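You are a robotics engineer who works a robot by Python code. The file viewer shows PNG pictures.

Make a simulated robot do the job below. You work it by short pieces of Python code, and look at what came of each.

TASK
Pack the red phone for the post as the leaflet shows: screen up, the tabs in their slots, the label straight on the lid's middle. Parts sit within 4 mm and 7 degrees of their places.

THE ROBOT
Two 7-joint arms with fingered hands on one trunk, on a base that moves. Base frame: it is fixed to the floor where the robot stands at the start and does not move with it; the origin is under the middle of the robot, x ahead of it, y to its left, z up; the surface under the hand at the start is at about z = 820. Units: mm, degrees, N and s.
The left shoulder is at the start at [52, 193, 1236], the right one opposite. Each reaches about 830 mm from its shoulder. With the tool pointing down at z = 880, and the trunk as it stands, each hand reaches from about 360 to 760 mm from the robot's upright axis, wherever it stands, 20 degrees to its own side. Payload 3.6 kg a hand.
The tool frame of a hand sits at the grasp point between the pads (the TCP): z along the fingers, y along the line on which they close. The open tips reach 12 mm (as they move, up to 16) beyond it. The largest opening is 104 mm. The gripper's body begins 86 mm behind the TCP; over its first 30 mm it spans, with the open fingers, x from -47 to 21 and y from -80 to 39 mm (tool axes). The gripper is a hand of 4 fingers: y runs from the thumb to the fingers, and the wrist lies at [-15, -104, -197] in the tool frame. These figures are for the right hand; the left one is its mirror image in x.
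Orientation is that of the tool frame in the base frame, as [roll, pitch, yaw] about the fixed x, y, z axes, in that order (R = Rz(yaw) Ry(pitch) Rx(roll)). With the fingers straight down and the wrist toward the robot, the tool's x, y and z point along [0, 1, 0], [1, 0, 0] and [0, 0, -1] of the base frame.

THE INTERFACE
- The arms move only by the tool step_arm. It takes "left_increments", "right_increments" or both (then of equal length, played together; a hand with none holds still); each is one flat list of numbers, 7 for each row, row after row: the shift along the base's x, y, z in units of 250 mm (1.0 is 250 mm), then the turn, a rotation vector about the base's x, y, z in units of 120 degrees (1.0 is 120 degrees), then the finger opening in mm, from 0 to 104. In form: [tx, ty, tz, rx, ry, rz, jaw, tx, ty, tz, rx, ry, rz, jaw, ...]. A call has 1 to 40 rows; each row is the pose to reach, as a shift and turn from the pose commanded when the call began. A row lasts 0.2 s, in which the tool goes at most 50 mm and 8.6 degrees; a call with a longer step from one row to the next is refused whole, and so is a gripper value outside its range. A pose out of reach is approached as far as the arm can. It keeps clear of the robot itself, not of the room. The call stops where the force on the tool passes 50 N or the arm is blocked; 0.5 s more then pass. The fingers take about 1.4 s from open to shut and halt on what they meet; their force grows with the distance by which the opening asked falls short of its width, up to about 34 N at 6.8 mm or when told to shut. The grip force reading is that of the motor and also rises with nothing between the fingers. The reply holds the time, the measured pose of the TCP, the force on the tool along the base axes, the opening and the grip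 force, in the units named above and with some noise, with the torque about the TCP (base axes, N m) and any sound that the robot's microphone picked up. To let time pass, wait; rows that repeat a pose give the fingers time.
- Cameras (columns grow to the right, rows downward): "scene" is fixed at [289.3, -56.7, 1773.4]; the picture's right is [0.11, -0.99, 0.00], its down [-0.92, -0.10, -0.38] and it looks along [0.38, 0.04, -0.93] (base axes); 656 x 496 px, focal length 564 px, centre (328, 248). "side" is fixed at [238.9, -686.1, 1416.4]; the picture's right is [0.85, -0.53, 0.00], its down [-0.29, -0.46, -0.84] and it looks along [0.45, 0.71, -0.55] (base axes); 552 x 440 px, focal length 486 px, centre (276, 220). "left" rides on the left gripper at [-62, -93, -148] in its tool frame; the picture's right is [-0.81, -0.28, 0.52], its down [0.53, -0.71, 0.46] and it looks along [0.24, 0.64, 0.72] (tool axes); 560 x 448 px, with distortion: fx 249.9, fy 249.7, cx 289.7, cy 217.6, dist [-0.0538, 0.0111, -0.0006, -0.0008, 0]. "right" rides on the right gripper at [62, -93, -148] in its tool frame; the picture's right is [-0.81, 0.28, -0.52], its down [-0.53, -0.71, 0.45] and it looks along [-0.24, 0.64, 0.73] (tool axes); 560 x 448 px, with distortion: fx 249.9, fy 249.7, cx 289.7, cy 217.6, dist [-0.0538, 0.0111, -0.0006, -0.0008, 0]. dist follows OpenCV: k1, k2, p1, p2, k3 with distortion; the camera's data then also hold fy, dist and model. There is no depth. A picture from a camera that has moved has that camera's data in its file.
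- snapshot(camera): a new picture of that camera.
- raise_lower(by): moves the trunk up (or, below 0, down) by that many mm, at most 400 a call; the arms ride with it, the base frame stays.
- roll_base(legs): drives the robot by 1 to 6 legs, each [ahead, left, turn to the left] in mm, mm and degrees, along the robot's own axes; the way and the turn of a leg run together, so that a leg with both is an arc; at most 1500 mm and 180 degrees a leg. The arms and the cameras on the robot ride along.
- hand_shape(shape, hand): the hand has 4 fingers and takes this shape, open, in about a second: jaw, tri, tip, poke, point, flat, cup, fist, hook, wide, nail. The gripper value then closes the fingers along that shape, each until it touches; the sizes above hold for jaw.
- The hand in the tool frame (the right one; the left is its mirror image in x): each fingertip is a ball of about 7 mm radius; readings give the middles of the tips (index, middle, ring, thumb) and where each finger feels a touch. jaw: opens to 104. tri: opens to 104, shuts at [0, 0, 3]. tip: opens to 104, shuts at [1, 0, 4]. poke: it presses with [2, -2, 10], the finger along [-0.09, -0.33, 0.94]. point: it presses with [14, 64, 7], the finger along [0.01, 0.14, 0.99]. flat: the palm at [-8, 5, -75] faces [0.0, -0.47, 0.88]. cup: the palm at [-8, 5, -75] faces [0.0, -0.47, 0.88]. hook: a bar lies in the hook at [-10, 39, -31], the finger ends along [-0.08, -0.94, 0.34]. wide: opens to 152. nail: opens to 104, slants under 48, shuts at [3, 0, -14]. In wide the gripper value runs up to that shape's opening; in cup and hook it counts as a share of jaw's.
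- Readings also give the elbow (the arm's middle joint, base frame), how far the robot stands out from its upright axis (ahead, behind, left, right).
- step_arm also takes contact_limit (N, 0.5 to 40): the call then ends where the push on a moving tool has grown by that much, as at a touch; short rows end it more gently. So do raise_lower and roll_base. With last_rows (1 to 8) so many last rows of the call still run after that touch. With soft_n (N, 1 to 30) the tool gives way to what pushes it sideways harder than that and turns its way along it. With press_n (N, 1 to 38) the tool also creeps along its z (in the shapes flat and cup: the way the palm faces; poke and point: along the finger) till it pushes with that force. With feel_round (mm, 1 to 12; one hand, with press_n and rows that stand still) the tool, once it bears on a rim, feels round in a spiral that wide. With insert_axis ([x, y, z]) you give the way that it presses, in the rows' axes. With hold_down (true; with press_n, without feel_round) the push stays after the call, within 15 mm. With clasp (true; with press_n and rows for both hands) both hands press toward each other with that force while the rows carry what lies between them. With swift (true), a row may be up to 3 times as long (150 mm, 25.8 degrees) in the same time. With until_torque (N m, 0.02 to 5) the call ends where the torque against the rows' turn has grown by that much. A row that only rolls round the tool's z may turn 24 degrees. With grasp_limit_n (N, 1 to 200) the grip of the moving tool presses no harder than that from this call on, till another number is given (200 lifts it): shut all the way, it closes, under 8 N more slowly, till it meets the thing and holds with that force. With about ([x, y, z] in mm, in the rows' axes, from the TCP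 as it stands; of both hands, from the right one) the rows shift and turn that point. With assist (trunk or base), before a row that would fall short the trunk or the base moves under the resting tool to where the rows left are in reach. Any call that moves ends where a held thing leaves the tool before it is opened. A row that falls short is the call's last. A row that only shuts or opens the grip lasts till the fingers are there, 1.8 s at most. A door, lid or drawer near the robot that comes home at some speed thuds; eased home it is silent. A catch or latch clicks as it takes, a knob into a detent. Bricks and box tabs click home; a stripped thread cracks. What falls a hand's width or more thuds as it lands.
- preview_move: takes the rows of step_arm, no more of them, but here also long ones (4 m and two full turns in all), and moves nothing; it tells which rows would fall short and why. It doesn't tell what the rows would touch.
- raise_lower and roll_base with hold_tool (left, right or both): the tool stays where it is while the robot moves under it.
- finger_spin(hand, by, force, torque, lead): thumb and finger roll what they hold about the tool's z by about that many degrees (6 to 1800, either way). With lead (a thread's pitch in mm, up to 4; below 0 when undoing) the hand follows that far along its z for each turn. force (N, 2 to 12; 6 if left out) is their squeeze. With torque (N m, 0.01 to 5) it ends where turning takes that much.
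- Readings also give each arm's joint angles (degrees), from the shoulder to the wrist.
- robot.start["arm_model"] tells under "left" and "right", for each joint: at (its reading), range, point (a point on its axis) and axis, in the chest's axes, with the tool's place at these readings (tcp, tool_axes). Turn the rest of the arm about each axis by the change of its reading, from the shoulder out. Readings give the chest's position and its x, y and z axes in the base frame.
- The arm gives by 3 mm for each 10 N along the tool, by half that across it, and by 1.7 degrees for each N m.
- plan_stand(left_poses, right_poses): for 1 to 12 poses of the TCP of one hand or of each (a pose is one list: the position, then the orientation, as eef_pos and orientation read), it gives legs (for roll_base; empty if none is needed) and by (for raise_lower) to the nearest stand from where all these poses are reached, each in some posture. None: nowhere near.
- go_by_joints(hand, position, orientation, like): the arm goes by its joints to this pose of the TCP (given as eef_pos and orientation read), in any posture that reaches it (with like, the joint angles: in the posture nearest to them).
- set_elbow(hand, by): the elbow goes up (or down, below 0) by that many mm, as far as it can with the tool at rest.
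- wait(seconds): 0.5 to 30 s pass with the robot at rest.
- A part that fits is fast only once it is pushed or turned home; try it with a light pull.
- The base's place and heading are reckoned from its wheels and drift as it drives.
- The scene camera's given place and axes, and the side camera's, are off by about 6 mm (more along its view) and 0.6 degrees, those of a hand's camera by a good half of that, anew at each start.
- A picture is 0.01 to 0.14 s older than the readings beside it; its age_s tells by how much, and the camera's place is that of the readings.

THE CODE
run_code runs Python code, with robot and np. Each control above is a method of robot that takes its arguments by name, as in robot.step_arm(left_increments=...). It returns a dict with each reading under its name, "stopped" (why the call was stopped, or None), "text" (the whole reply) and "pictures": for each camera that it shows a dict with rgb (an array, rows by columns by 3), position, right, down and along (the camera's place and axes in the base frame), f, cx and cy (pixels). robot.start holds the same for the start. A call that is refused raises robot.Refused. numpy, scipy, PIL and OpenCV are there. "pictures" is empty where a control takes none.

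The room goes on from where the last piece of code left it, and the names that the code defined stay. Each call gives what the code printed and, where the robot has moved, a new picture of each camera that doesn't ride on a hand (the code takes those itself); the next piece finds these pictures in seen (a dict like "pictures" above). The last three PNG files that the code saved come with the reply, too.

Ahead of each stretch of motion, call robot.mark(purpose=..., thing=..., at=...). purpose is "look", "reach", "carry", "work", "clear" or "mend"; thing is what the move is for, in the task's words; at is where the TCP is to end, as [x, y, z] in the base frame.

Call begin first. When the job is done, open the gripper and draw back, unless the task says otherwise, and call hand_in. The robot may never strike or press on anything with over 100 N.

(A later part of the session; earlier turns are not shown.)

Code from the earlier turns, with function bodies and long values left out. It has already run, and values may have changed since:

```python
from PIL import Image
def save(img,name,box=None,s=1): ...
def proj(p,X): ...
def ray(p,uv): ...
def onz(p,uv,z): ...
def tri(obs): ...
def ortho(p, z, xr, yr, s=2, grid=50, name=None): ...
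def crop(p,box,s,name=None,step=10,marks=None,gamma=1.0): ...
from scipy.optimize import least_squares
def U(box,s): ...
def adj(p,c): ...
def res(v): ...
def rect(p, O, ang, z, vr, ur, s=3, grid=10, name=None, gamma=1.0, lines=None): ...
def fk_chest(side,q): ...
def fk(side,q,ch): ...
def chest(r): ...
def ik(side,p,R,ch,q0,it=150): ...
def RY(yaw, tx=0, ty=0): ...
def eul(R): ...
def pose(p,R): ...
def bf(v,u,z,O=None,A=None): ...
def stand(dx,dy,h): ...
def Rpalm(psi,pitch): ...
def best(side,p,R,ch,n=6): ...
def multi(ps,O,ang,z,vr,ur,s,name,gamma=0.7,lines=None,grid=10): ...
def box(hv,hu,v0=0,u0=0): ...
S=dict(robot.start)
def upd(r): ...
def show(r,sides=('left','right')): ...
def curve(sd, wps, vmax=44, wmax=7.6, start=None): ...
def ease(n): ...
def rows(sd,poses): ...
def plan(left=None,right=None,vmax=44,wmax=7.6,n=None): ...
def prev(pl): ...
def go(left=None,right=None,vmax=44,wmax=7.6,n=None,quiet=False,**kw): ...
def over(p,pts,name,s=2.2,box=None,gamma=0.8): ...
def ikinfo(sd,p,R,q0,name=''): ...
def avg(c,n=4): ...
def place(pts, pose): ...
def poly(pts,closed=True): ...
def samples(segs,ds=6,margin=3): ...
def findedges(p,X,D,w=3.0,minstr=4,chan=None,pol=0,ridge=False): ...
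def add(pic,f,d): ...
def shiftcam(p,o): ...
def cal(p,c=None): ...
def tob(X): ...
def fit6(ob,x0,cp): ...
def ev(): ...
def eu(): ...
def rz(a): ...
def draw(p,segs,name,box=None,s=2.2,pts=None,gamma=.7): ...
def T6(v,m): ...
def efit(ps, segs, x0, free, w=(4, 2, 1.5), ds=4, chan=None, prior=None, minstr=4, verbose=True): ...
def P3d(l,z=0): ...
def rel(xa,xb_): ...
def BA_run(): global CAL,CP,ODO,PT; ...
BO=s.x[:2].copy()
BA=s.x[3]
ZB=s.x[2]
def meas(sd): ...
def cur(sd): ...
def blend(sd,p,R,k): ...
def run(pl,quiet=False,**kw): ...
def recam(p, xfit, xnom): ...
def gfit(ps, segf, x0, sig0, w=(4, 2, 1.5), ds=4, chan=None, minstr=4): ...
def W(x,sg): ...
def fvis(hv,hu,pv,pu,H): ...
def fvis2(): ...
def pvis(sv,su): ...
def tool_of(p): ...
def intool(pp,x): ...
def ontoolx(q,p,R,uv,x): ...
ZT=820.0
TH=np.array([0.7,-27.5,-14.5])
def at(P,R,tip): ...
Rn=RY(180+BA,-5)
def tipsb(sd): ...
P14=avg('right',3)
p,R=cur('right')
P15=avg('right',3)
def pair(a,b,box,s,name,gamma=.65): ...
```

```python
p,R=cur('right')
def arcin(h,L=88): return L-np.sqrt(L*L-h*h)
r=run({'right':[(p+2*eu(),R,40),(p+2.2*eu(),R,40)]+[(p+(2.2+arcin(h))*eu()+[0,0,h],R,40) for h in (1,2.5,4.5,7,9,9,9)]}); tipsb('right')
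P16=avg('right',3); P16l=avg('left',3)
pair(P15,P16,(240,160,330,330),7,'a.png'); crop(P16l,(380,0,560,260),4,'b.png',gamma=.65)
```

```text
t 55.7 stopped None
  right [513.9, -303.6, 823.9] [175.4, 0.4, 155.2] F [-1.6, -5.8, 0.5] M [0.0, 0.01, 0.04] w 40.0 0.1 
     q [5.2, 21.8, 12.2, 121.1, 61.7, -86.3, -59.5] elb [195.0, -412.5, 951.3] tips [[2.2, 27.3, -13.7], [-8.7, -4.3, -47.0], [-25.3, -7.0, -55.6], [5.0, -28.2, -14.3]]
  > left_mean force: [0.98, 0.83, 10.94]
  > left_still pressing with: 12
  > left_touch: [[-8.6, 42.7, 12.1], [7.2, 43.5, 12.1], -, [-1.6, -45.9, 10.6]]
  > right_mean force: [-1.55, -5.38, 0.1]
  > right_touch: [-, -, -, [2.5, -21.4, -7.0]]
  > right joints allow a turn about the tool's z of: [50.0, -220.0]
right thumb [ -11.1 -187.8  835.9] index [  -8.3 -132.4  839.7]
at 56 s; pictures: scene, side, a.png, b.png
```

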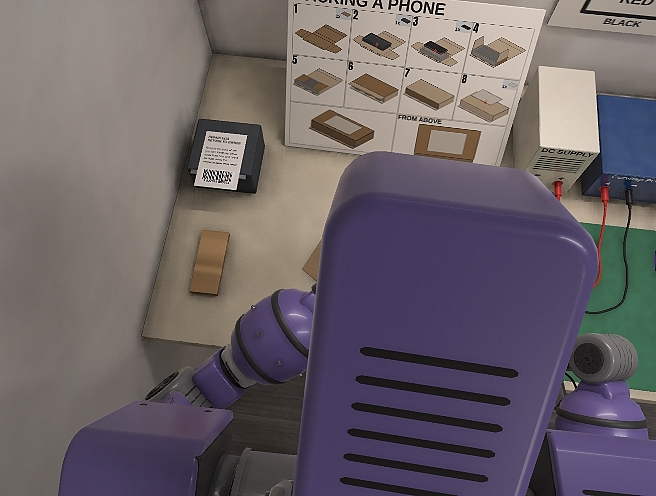

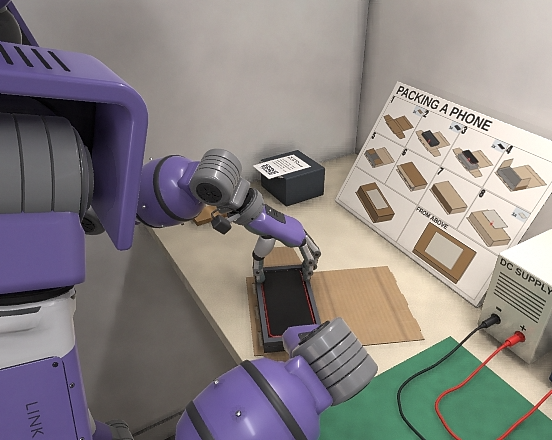

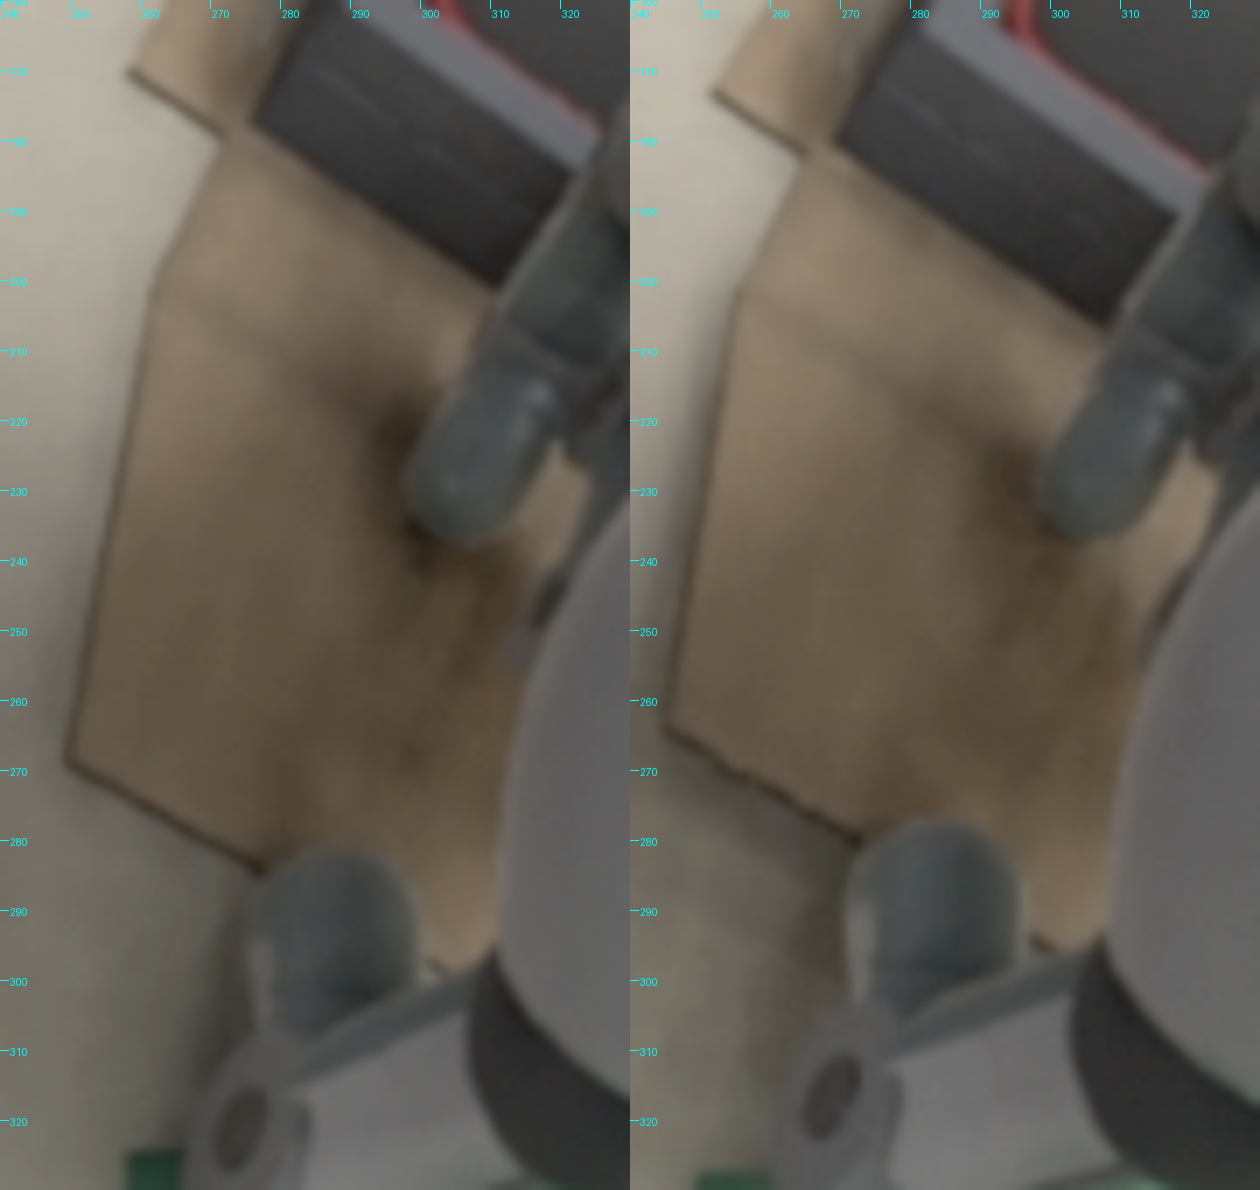

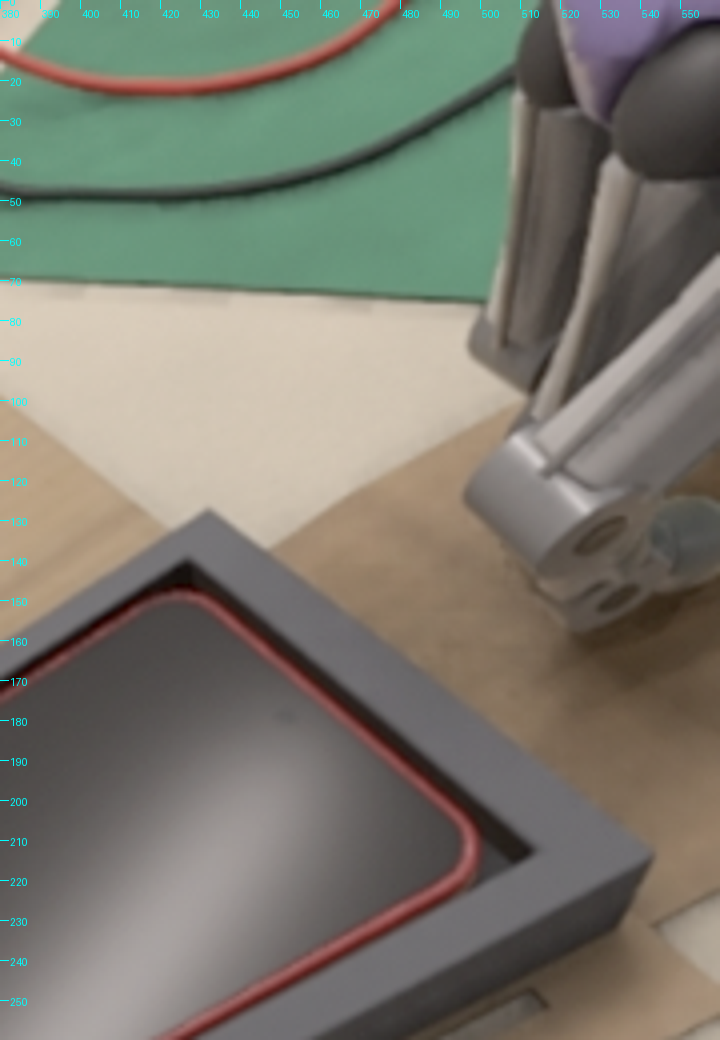

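```python
def sideflap(sg,a1,a2,x):
    # sg=-1 right, +1 left; a1 wall angle, a2 flap angle from the table; returns dict of world corners
    h=np.array([95.8,0.]); k=h+27.6*np.array([np.cos(np.radians(a1)),np.sin(np.radians(a1))]); e=k+60.4*np.array([np.cos(np.radians(a2)),np.sin(np.radians(a2))])
    f=lambda v,uz:T6(x,(v,sg*uz[0],uz[1]))
    return dict(hf=f(-49.7,h),hb=f(49.7,h),kf=f(-49.7,k),kb=f(49.7,k),ef=f(-37.5,e),eb=f(37.5,e))
def segsR(x):
    d=sideflap(-1,x[6],x[7],x); lerp=lambda a,b,t:a+(b-a)*t
    return [[(d['hf'],d['kf']),(d['kf'],d['ef']),(d['ef'],lerp(d['ef'],d['eb'],.28))]+W(x,[((-49.7,-95.8,0),(-64,-95.8,0)),((-64,-95.8,0),(-64,20,0))])]
for pp,a0 in((P14,0),(P16,5)):
    q=cal(pp); x=gfit([q],segsR,[*BO,ZB-.7,0,0,BA,a0,a0],[3,3,1,.05,.05,.5,10,10],ds=3); print(x.round(2))
draw(q,segsR(x)[0],'a.png',(220,120,330,330),6)
```

```text
seg res [(0, 9, 0.2), (1, 20, -0.0), (2, 5, 0.0), (3, 4, 0.0), (4, 38, 0.0)]
[ 5.8566e+02 -1.6208e+02  8.2001e+02  0.0000e+00 -0.0000e+00 -2.4600e+01
  0.0000e+00 -2.0000e-02]
   seg res [(0, 9, -0.2), (1, 20, 0.1), (2, 6, 0.0), (3, 4, -0.0), (4, 38, -0.0)]
[ 585.16 -161.98  821.22   -0.      0.    -25.16    6.21    8.  ]
at 56 s; pictures: a.png
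```

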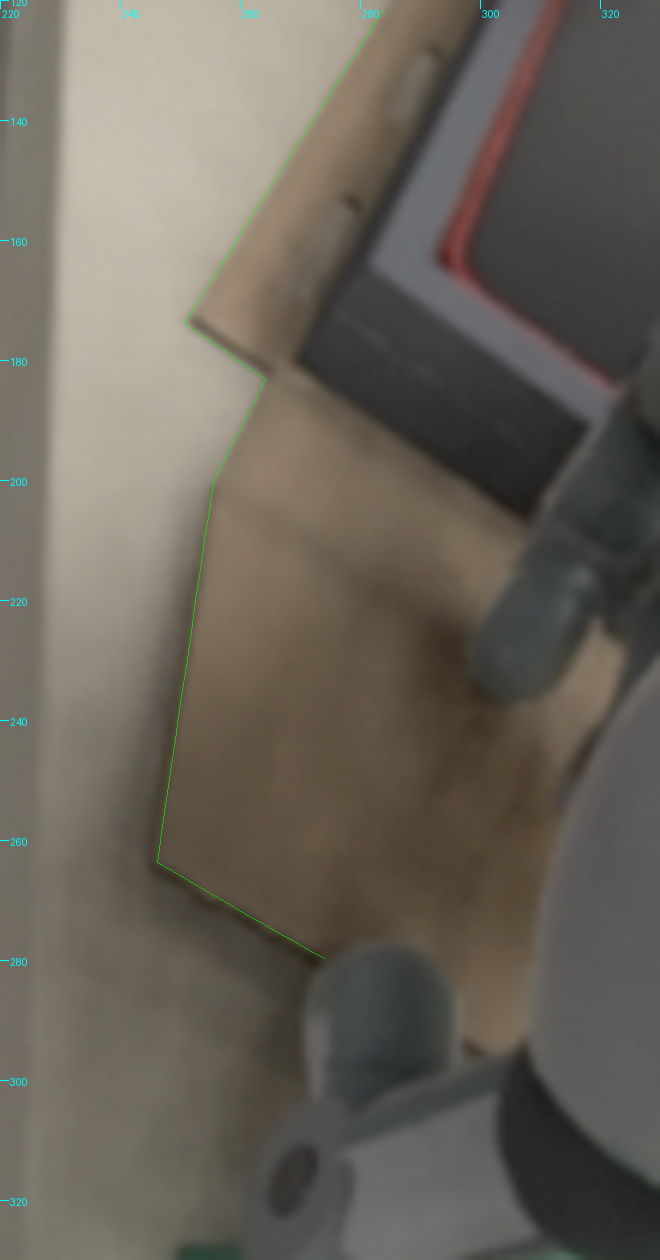

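```python
def arcpt(r_,a,sg=-1): return sg*r_*np.cos(np.radians(a))*eu()+np.array([0,0,r_*np.sin(np.radians(a))])
p,R=cur('right'); pA=p.copy(); RA=R.copy(); print(p)
robot.mark(purpose='work',thing='right side flap of the box',at=[float(x) for x in pA+arcpt(84.2,50)-arcpt(84.2,6)])
r=run({'right':[(pA+arcpt(84.2,a)-arcpt(84.2,6),R,40) for a in (8,11,15,19,23,26,28,28,28)]}); tipsb('right')
P17=avg('right',3); P17l=avg('left',3)
q=cal(P17); x=gfit([q],segsR,[*x[:6],26,30],[1,1,1,.05,.05,.5,10,10],ds=3,w=(6,3,1.5)); print(x.round(2))
draw(q,segsR(x)[0],'a.png',(200,120,330,350),5); crop(P17l,(380,0,560,260),4,'b.png',gamma=.65)
```

```text
[ 513.06925565 -302.6301497   824.62      ]
t 57.6 stopped None
  right [516.0, -293.4, 855.8] [175.3, 0.3, 155.1] F [-1.4, -5.7, 1.6] M [0.01, 0.06, 0.05] w 40.8 0.1 
     q [7.6, 22.9, 11.7, 125.8, 62.2, -89.5, -53.3] elb [205.2, -419.1, 950.8] tips [[2.2, 27.3, -13.7], [-8.7, -4.3, -47.0], [-25.3, -7.0, -55.6], [3.7, -28.5, -15.9]]
  > left_mean force: [0.13, 1.24, 11.1]
  > left_still pressing with: 12
  > left_touch: [[-9.4, 44.8, 12.0], [7.6, 43.0, 11.7], -, [-2.1, -46.1, 10.9]]
  > right_mean force: [-1.28, -5.26, 1.69]
  > right_touch: [-, -, -, [1.1, -22.2, -8.5]]
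  > right joints allow a turn about the tool's z of: [50.0, -220.0]
right thumb [ -12.2 -178.1  869.3] index [ -10.6 -122.3  871.7]
   seg res [(0, 9, -0.0), (1, 19, 0.1), (2, 7, -0.0), (3, 4, -0.0), (4, 38, 0.0)]
[ 585.16 -161.64  821.17   -0.      0.    -25.31   19.78   33.41]
at 58 s; pictures: scene, side, a.png, b.png
```

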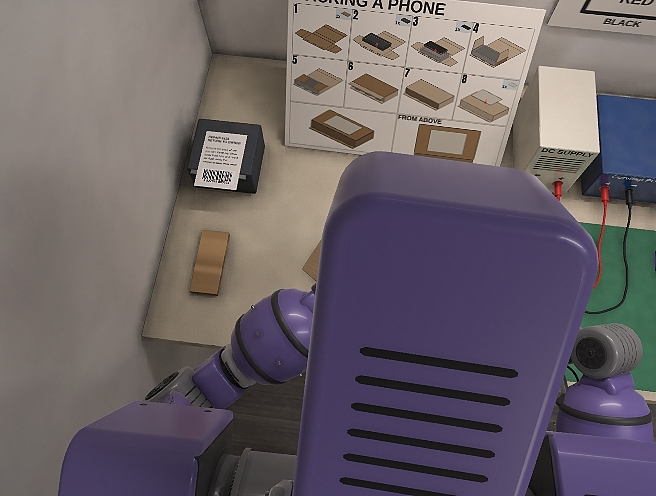

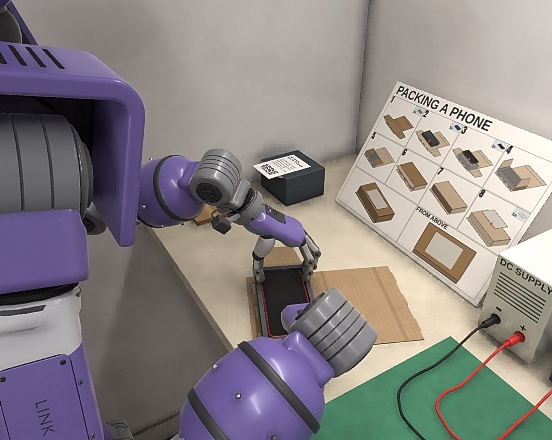

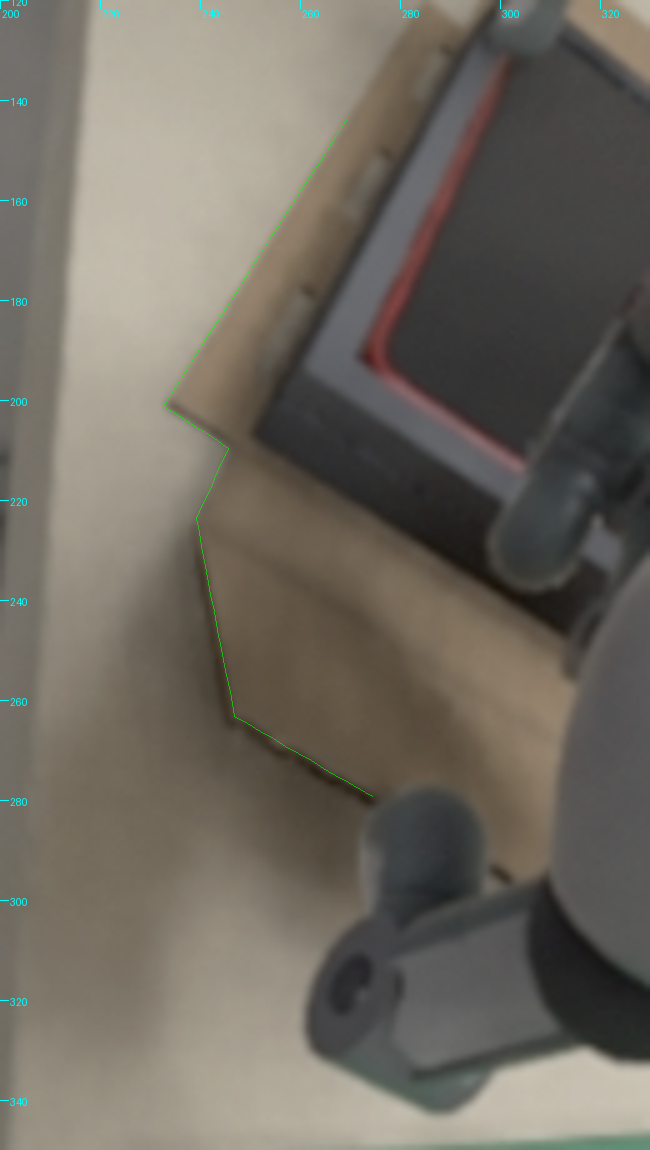

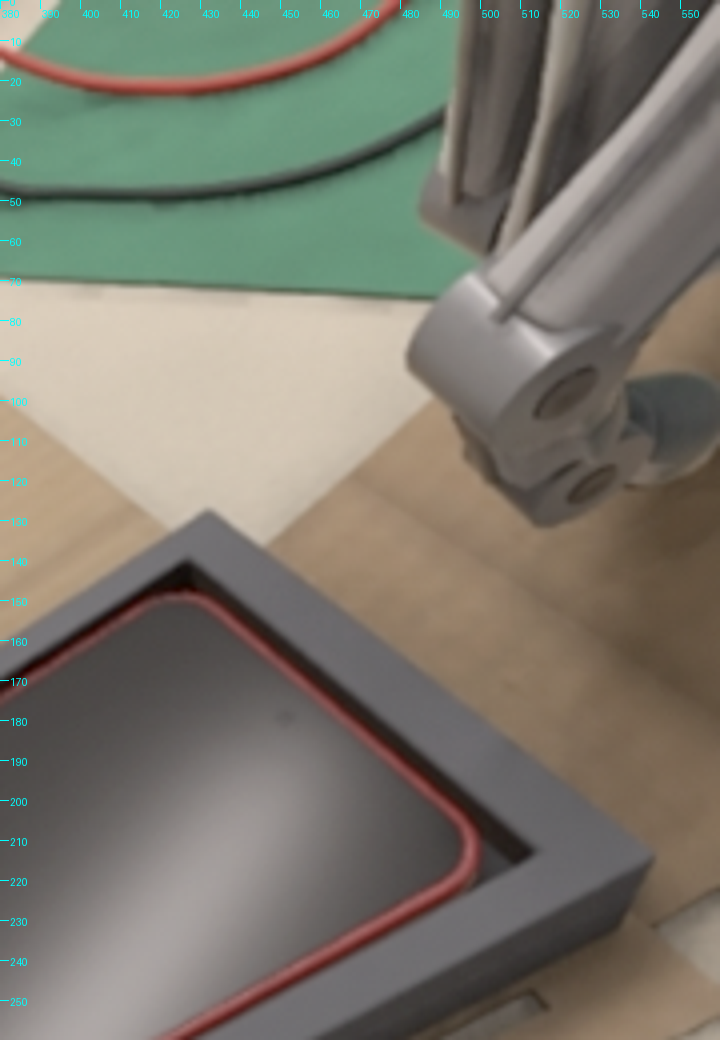

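```python
p,R=cur('right'); pA=p-arcpt(84.2,28)
r=run({'right':[(pA+arcpt(rr,a),R,40) for rr,a in ((84.2,31),(84.1,36),(84,42),(83.8,48),(83.6,53),(83.5,56),(83.5,56),(83.5,56))]}); tipsb('right')
P18=avg('right',3); P18l=avg('left',3)
q=cal(P18); x=gfit([q],segsR,[*x[:6],35,65],[1,1,1,.05,.05,.5,20,20],ds=3,w=(8,3,1.5)); print(x.round(2))
draw(q,segsR(x)[0],'a.png',(180,120,330,350),5); crop(P18l,(380,0,560,260),4,'b.png',gamma=.65)
```

```text
t 59.3 stopped None
  right [530.0, -267.1, 884.2] [175.3, 0.3, 155.1] F [-0.1, 0.8, 0.7] M [0.02, -0.02, 0.01] w 39.9 0.0 
     q [13.0, 21.9, 8.1, 129.3, 60.1, -93.4, -46.0] elb [232.1, -409.9, 948.3] tips [[2.2, 27.3, -13.7], [-8.7, -4.3, -47.0], [-25.3, -7.0, -55.6], [1.7, -28.2, -15.4]]
  > left_mean force: [0.62, 0.77, 11.57]
  > left_still pressing with: 12
  > left_touch: [[-9.4, 43.2, 12.0], [6.9, 42.7, 12.5], -, [-1.9, -46.5, 11.2]]
  > right_mean force: [0.06, 0.31, 0.1]
  > right joints allow a turn about the tool's z of: [50.0, -230.0]
right thumb [  -8.5 -148.   897.2] index [ -8.9 -92.6 900.1]
   seg res [(0, 9, 0.0), (1, 0, None), (2, 0, None), (3, 4, -0.0), (4, 38, 0.0)]
[ 585.47 -161.25  821.54   -0.      0.    -25.17    4.81   65.  ]
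at 59 s; pictures: scene, side, a.png, b.png
```

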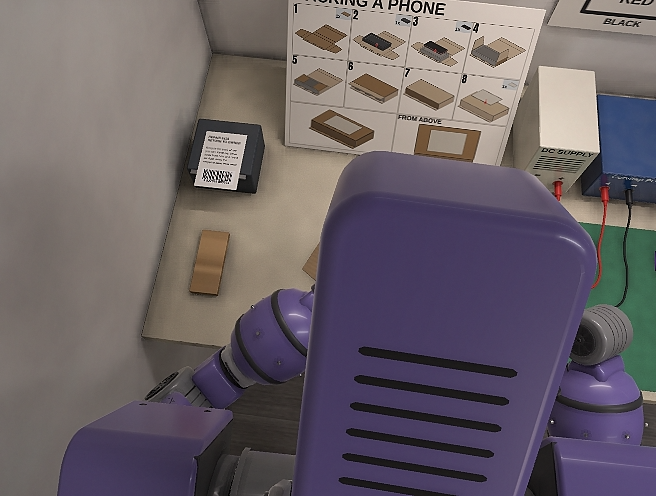

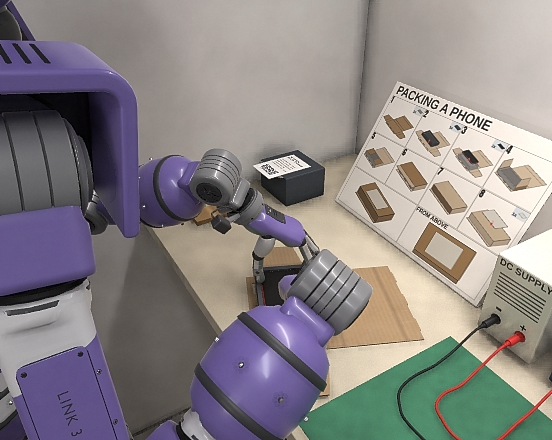

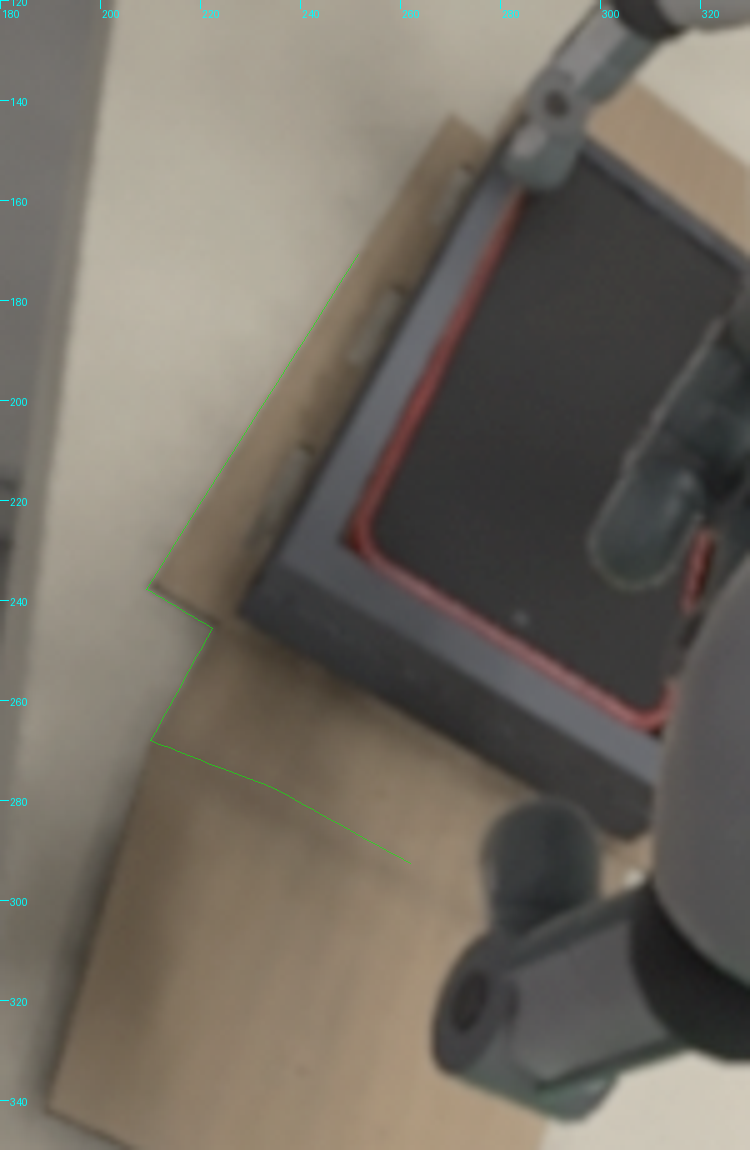

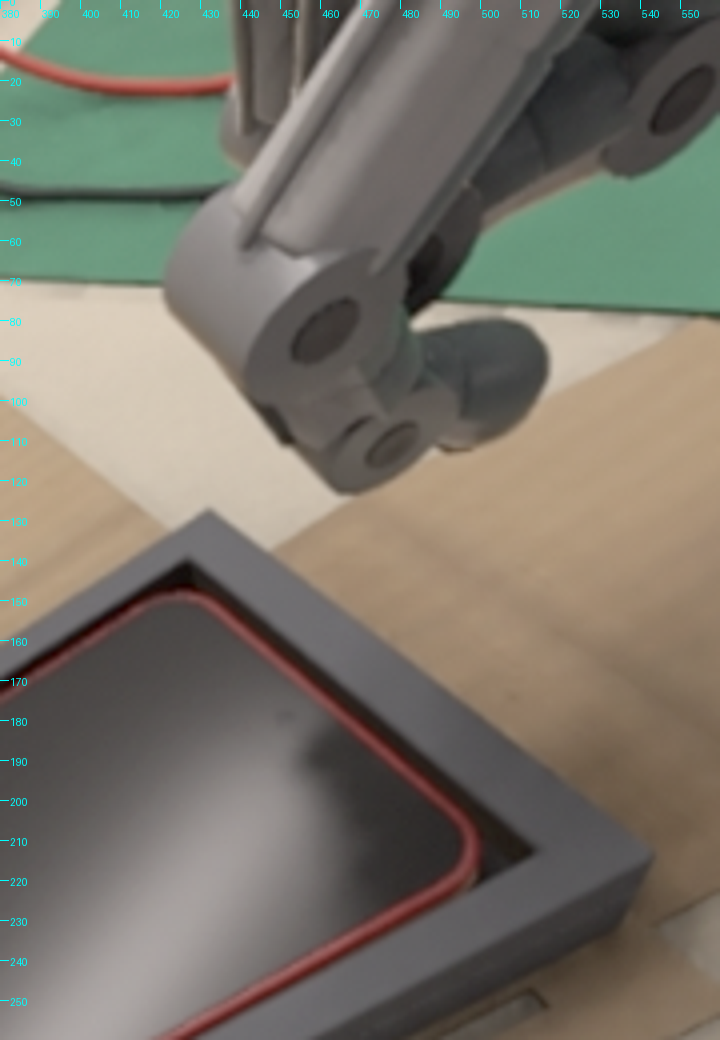

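```python
def segsR2(x):
    d=sideflap(-1,x[6],x[7],x); lerp=lambda a,b,t:a+(b-a)*t
    return [[(d['hf'],d['kf']),(d['kf'],d['ef']),(d['ef'],d['eb']),(d['eb'],lerp(d['eb'],d['kb'],.3))]+W(x,[((-49.7,-95.8,0),(-64,-95.8,0)),((-64,-95.8,0),(-64,60,0))])]
q=cal(P18); x=gfit([q],segsR2,[*x[:6],5,7],[1,1,1,.05,.05,.5,20,20],ds=3,w=(6,3,1.5)); print(x.round(2))
d=sideflap(-1,x[6],x[7],x); print({k:tob(v).round(1) for k,v in d.items()})
draw(q,segsR2(x)[0],'a.png',(160,200,340,420),5); crop(P18l,(400,40,560,260),5,'b.png',gamma=.65,marks=proj(cal(P18l),np.array(list(d.values()))))
```

```text
seg res [(0, 9, 0.1), (1, 20, 0.1), (2, 23, -0.0), (3, 6, 0.2), (4, 4, 0.1), (5, 51, 0.0)]
[ 5.8596e+02 -1.6023e+02  8.2019e+02  0.0000e+00  1.0000e-02 -2.5060e+01
 -3.3600e+00  7.6300e+00]
{'hf': array([-50.8, -93.7, 820.2]), 'hb': array([ 48.6, -94.2, 820.2]), 'kf': array([ -50.9, -121.3,  818.6]), 'kb': array([  48.5, -121.8,  818.6]), 'ef': array([ -39. , -181.2,  826.6]), 'eb': array([  36. , -181.6,  826.6])}
at 59 s; pictures: a.png, b.png
```

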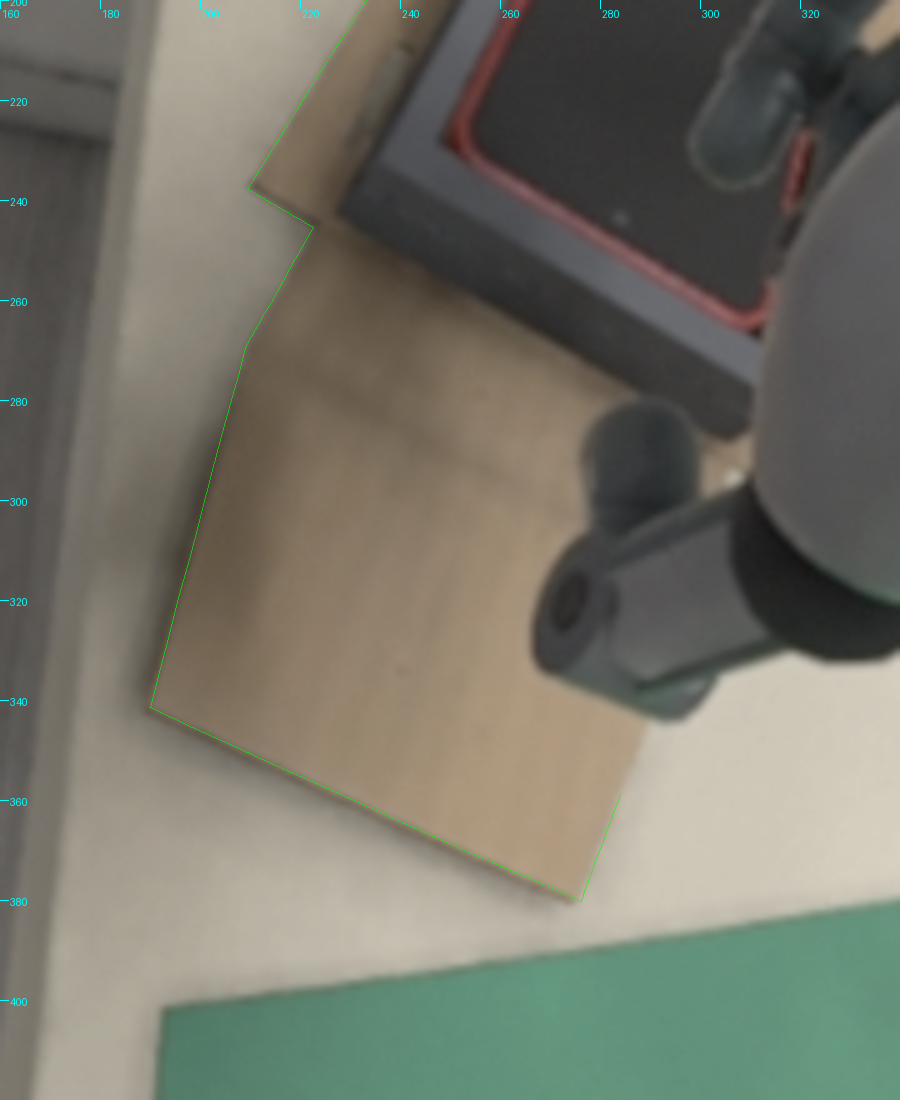

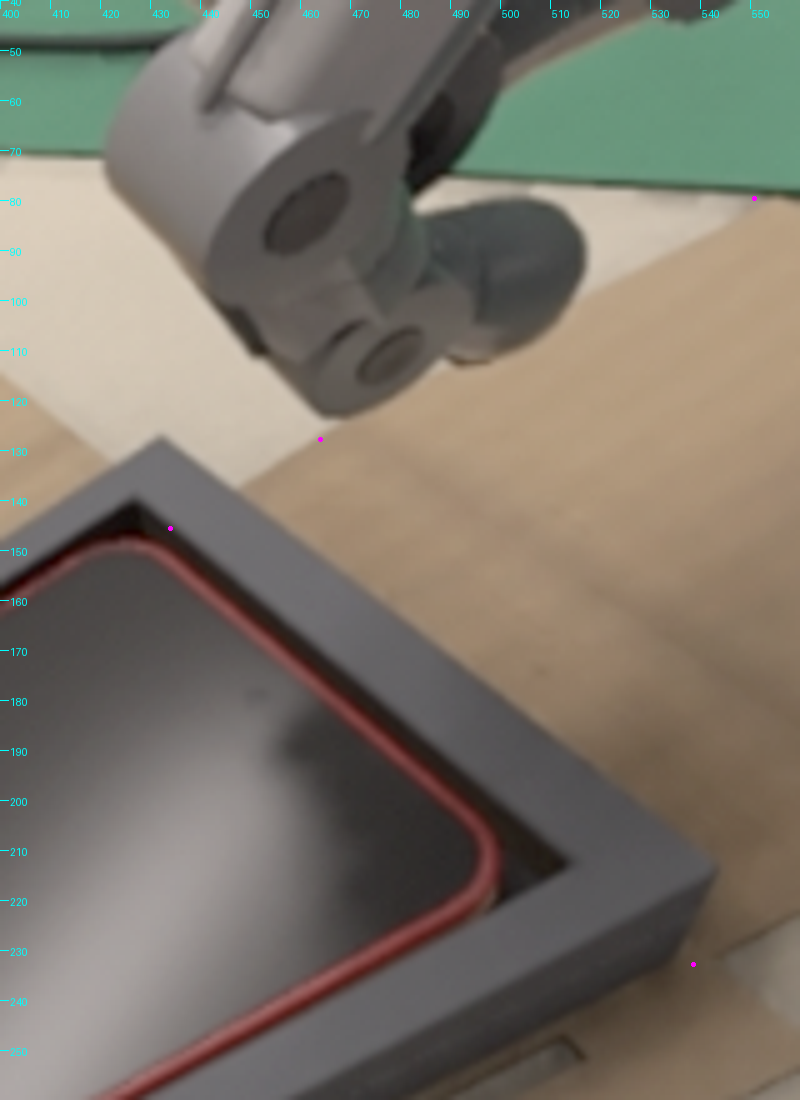

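```python
XB=x[:6].copy(); BO=np.array([585.8,-160.8]); BA=-25.05
TH=np.array([1.3,-28.0,-14.9]); Rn=RY(180+BA,-5)
robot.mark(purpose='mend',thing='right side flap of the box',at=[float(v) for v in at(bf(-5,-189,828.7),Rn,TH)])
r=go(right=[(at(bf(-6,-190,860),Rn,TH),Rn,40),(at(bf(-5,-197,834),Rn,TH),Rn,40),(at(bf(-5,-194,828.9),Rn,TH),Rn,40)],vmax=25); tipsb('right')
r=run({'right':[(at(bf(-5,u_,828.8),Rn,TH),Rn,40) for u_ in (-191.5,-189.5,-188,-186.8,-186.8,-186.8)]}); tipsb('right')
P19=avg('right',3); crop(P19,(230,160,330,330),6,'a.png',gamma=.65)
```

```text
t 60.8 stopped None
  right [512.0, -308.2, 816.7] [174.8, 0.0, 155.2] F [1.0, 0.3, 0.0] M [-0.02, -0.03, 0.03] w 39.9 0.0 
     q [4.8, 21.8, 12.9, 119.2, 62.8, -85.5, -61.5] elb [190.8, -413.2, 951.6] tips [[2.2, 27.3, -13.7], [-8.7, -4.3, -47.0], [-25.3, -7.0, -55.6], [1.7, -28.2, -15.4]]
  > left_still pressing with: 12
  > left_touch: [[-9.7, 44.5, 12.3], [6.9, 43.2, 11.4], -, [-1.6, -46.0, 10.6]]
  > right joints allow a turn about the tool's z of: [50.0, -220.0]
right thumb [  -6.  -194.3  829.5] index [  -6.8 -138.8  832.8]
t 62.0 stopped None
  right [515.1, -304.4, 817.2] [174.9, 0.1, 155.0] F [-1.1, -2.7, -0.9] M [0.03, -0.05, 0.01] w 40.0 0.1 
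     q [5.4, 21.5, 11.9, 119.2, 62.0, -85.4, -60.8] elb [195.4, -412.2, 953.2] tips [[2.2, 27.3, -13.7], [-8.7, -4.3, -47.0], [-25.3, -7.0, -55.6], [1.6, -28.6, -15.0]]
  > left_mean force: [0.67, 0.66, 11.43]
  > left_still pressing with: 12
  > left_touch: [[-9.5, 43.8, 11.9], [7.3, 43.2, 11.5], -, [-2.8, -45.4, 11.2]]
  > right_mean force: [-1.28, -3.27, 0.07]
  > right_touch: [-, -, -, [2.9, -24.5, -9.3]]
  > right joints allow a turn about the tool's z of: [50.0, -220.0]
right thumb [  -4.8 -189.8  829.6] index [  -5.5 -134.1  833.3]
at 62 s; pictures: scene, side, a.png
```

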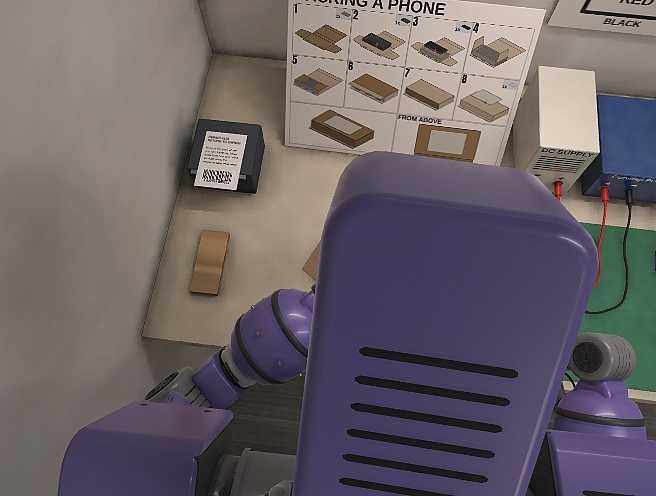

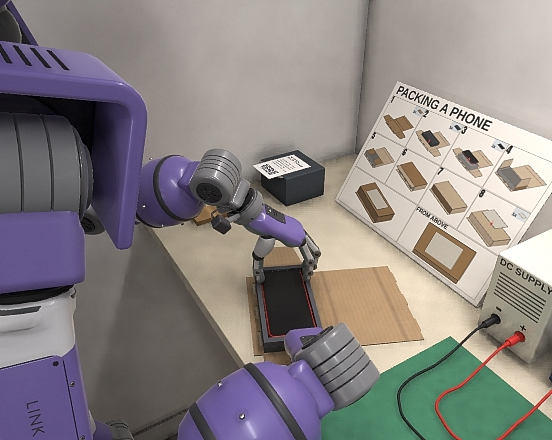

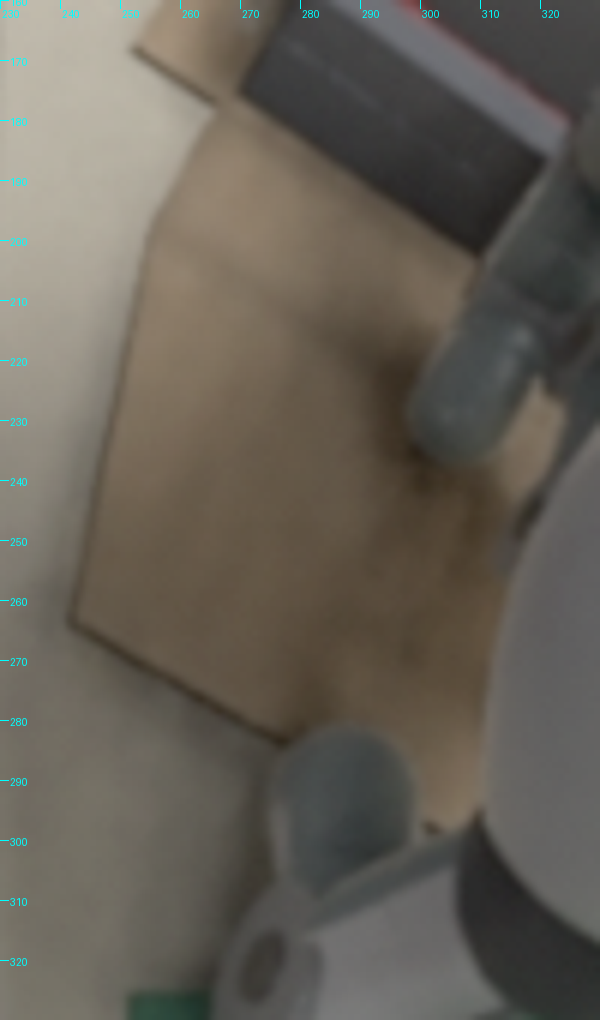

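```python
def cs(a): return np.array([np.cos(np.radians(a)),np.sin(np.radians(a))])
def chain(a1,a2,d,l1=27.6): return l1*cs(a1)+d*cs(a2)   # (outward, up) from the base crease
def out2w(o,sg=-1): return sg*o[0]*eu()+np.array([0,0,o[1]])
p,R=cur('right'); pA=p-out2w(chain(0,3,57.9)); print(tob(pA))
sch=[(2,7),(5,14),(9,24),(14,36),(20,49),(26,62),(32,75),(38,87),(43,97),(45,101),(45,101),(45,101)]
robot.mark(purpose='work',thing='right side flap of the box',at=[float(v) for v in pA+out2w(chain(45,101,57.9))])
r=run({'right':[(pA+out2w(chain(a1,a2,57.9)),R,40) for a1,a2 in sch]}); tipsb('right')
P20=avg('right',3); P20l=avg('left',3)
crop(P20,(160,150,380,360),4.5,'a.png',gamma=.65); crop(P20l,(330,0,560,260),4,'b.png',gamma=.65)
```

```text
[ -3.51933152 -73.15522865 813.68798401]
t 64.5 stopped None
  right [548.7, -231.5, 888.5] [174.8, 0.1, 155.2] F [0.2, -1.2, 0.6] M [-0.02, -0.02, 0.01] w 38.3 0.1 
     q [18.4, 18.6, 1.7, 128.0, 55.0, -94.1, -42.1] elb [259.3, -390.7, 938.6] tips [[2.2, 27.3, -13.7], [-8.7, -4.3, -47.0], [-25.3, -7.0, -55.6], [2.1, -28.4, -15.1]]
  > left_mean force: [1.03, 0.88, 11.19]
  > left_still pressing with: 12
  > left_touch: [[-9.4, 43.8, 12.0], [6.7, 42.9, 11.9], -, [-2.3, -46.5, 11.0]]
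  > right_mean force: [-0.4, -0.88, 0.52]
  > right_touch: [-, -, -, [-0.6, -21.6, -6.8]]
  > right joints allow a turn about the tool's z of: [50.0, -230.0]
right thumb [  -5.7 -109.4  901. ] index [ -6.  -53.8 904.6]
at 65 s; pictures: scene, side, a.png, b.png
```

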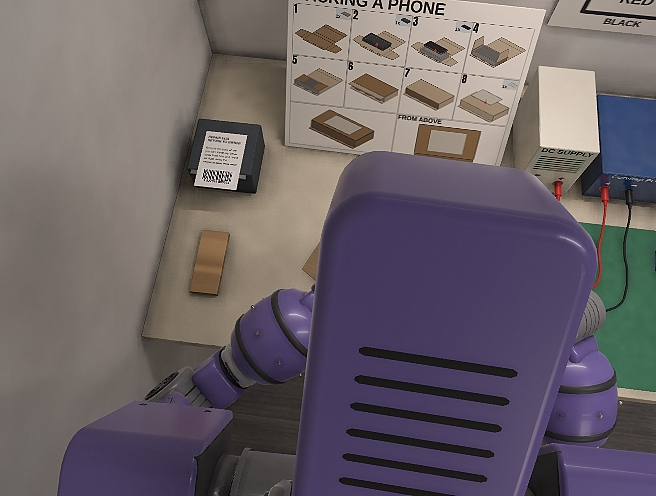

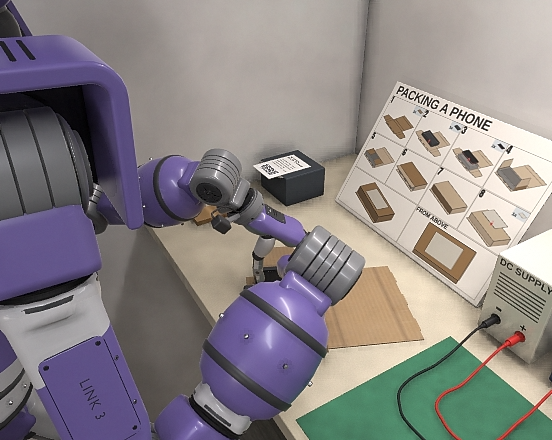

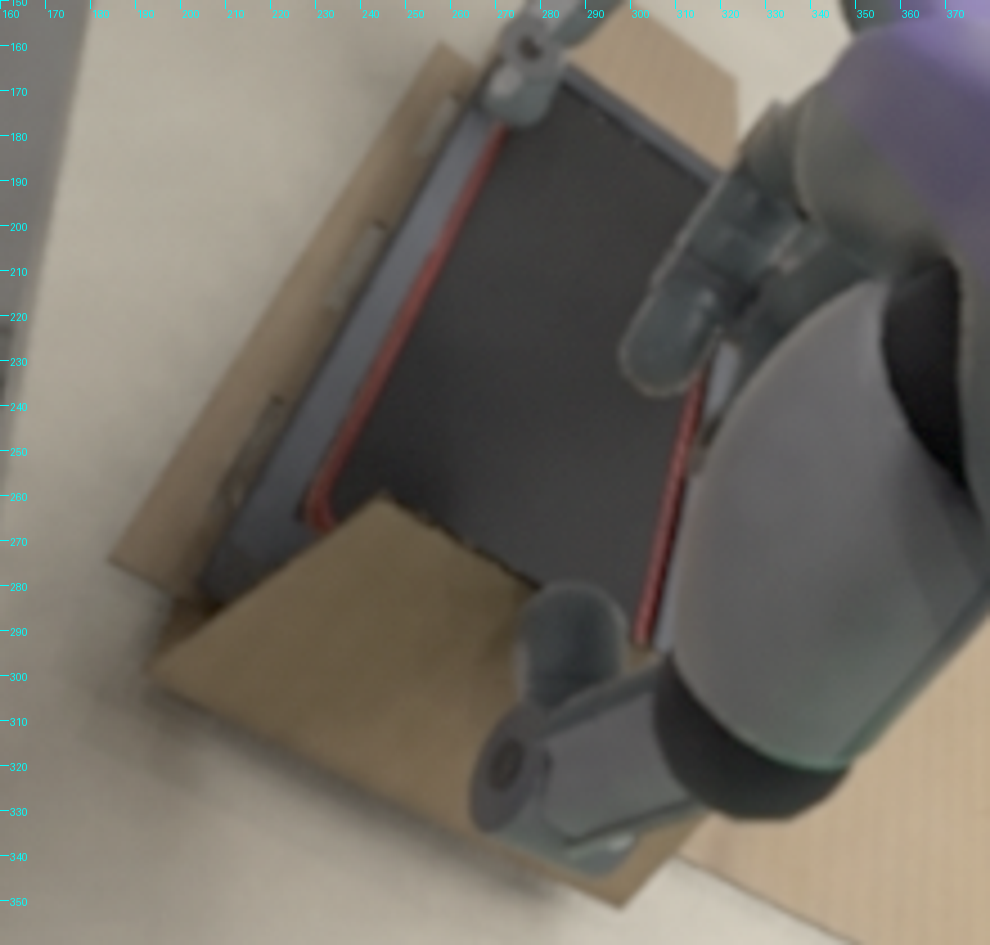

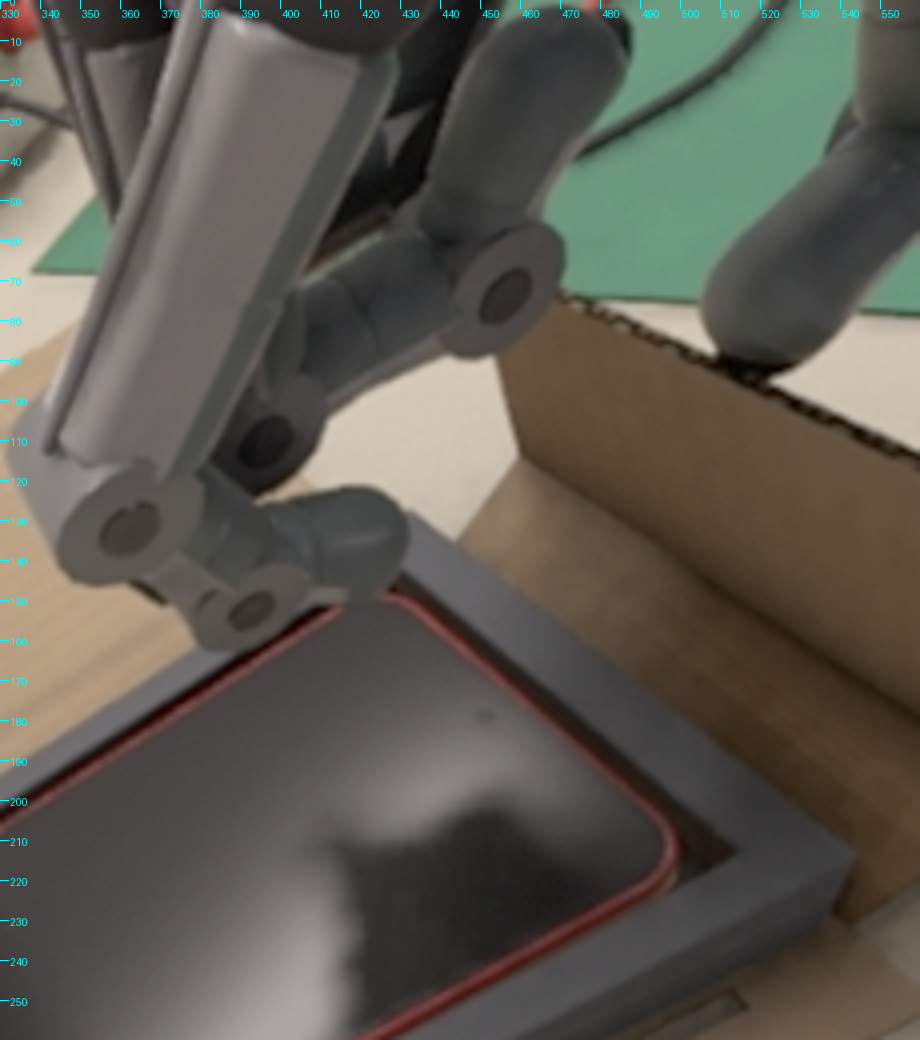

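```python
qR=cal(P20); qL=cal(P20l)
a=U((160,150),4.5); b=U((330,0),4)
ob=[(qR,a(383,493),'ef'),(qR,a(141,669),'kf'),(qR,a(622,910),'kb'),(qL,b(521,456),'kb')]
def f(v):
    d=sideflap(-1,v[0],v[1],XB); return np.concatenate([proj(q,d[k])-uv for q,uv,k in ob])
s=least_squares(f,[40,100]); print(s.x,s.fun.round(1))
d=sideflap(-1,*s.x,XB); print({k:tob(v).round(1) for k,v in d.items()})
p,R=meas('right'); print('touch',tob(p+R@[-0.6,-21.6,-6.8]))
crop(qL,(470,50,560,130),10,'a.png',gamma=.5,marks=proj(qL,np.linspace(d['ef'],d['eb'],20)))
```

```text
[ 37.54089063 105.50133866] [-1.7 -0.6 -1.   0.1 -1.8 -0.7 -3.1  1.1]
{'hf': array([-49.8, -95.2, 820.2]), 'hb': array([ 49.6, -95.2, 820.2]), 'kf': array([ -49.8, -117.1,  837. ]), 'kb': array([  49.6, -117.1,  837. ]), 'ef': array([ -37.6, -101. ,  895.2]), 'eb': array([  37.4, -101. ,  895.2])}
touch [  -2.98716738 -101.88294833  893.31539004]
at 65 s; pictures: a.png
```

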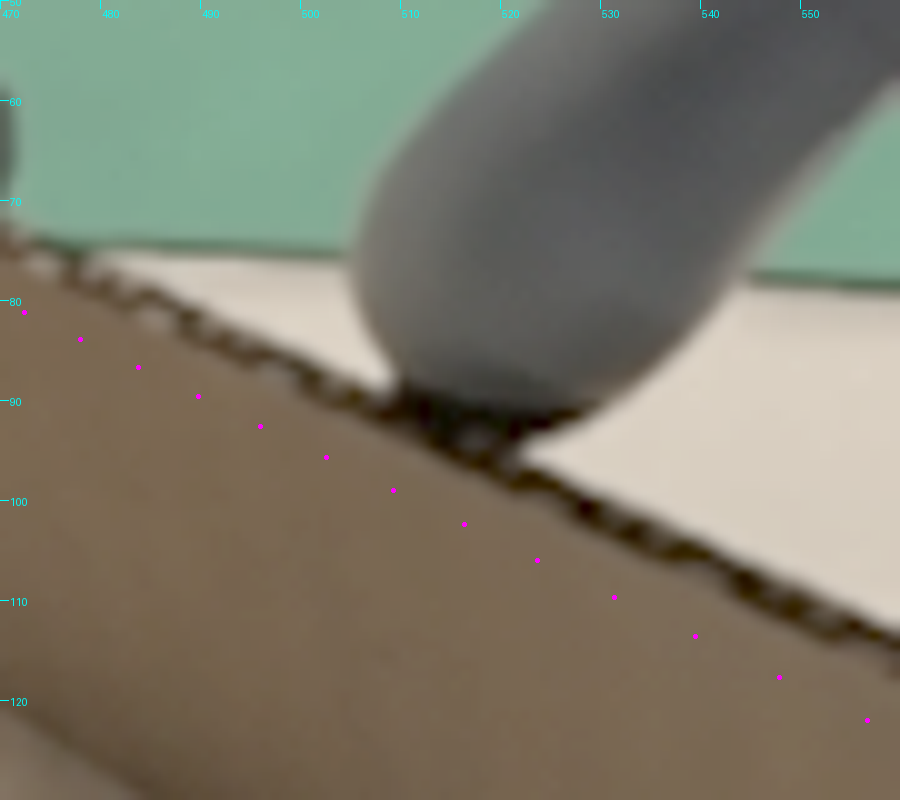

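```python
p,R=cur('right'); pA=p-out2w(chain(37.5,105.5,58.3)); print(tob(pA+R@[-0.6,-21.6,-6.8]))
sch=[(38,106,53),(40,108,47),(48,116,45),(58,126,45),(69,137,45),(80,148,45),(89,157,44),(95,164,42),(95,164,42),(95,164,42)]
robot.mark(purpose='work',thing='right side flap of the box',at=[float(v) for v in pA+out2w(chain(95,183,32))])
r=run({'right':[(pA+out2w(chain(a1,a2,d_)),R,40) for a1,a2,d_ in sch]}); tipsb('right')
P21=avg('right',3); P21l=avg('left',3)
crop(P21,(160,150,380,380),4.5,'a.png',gamma=.65); crop(P21l,(300,20,560,280),4,'b.png',gamma=.65)
```

```text
[ -2.9438845  -96.67900547 821.29480717]
t 67.0 stopped None
  right [569.8, -187.6, 854.3] [174.9, 0.1, 155.0] F [-0.6, -0.7, 1.2] M [0.0, 0.0, -0.04] w 40.2 0.1 
     q [20.6, 14.4, -7.0, 121.0, 47.1, -87.9, -43.0] elb [270.8, -363.1, 933.5] tips [[2.2, 27.3, -13.7], [-8.7, -4.3, -47.0], [-25.3, -7.0, -55.6], [5.4, -28.0, -14.7]]
  > left_mean force: [0.48, 0.59, 11.28]
  > left_still pressing with: 12
  > left_touch: [[-9.0, 43.8, 12.1], [6.7, 42.9, 11.9], -, [-1.7, -46.2, 11.4]]
  > right_mean force: [-0.31, -0.12, 0.61]
  > right_touch: [-, -, -, [0.9, -22.1, -7.4]]
  > right joints allow a turn about the tool's z of: [40.0, -170.0]
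right thumb [ -8.5 -60.3 866.4] index [ -5.4  -5.1 870.4]
at 67 s; pictures: scene, side, a.png, b.png
```

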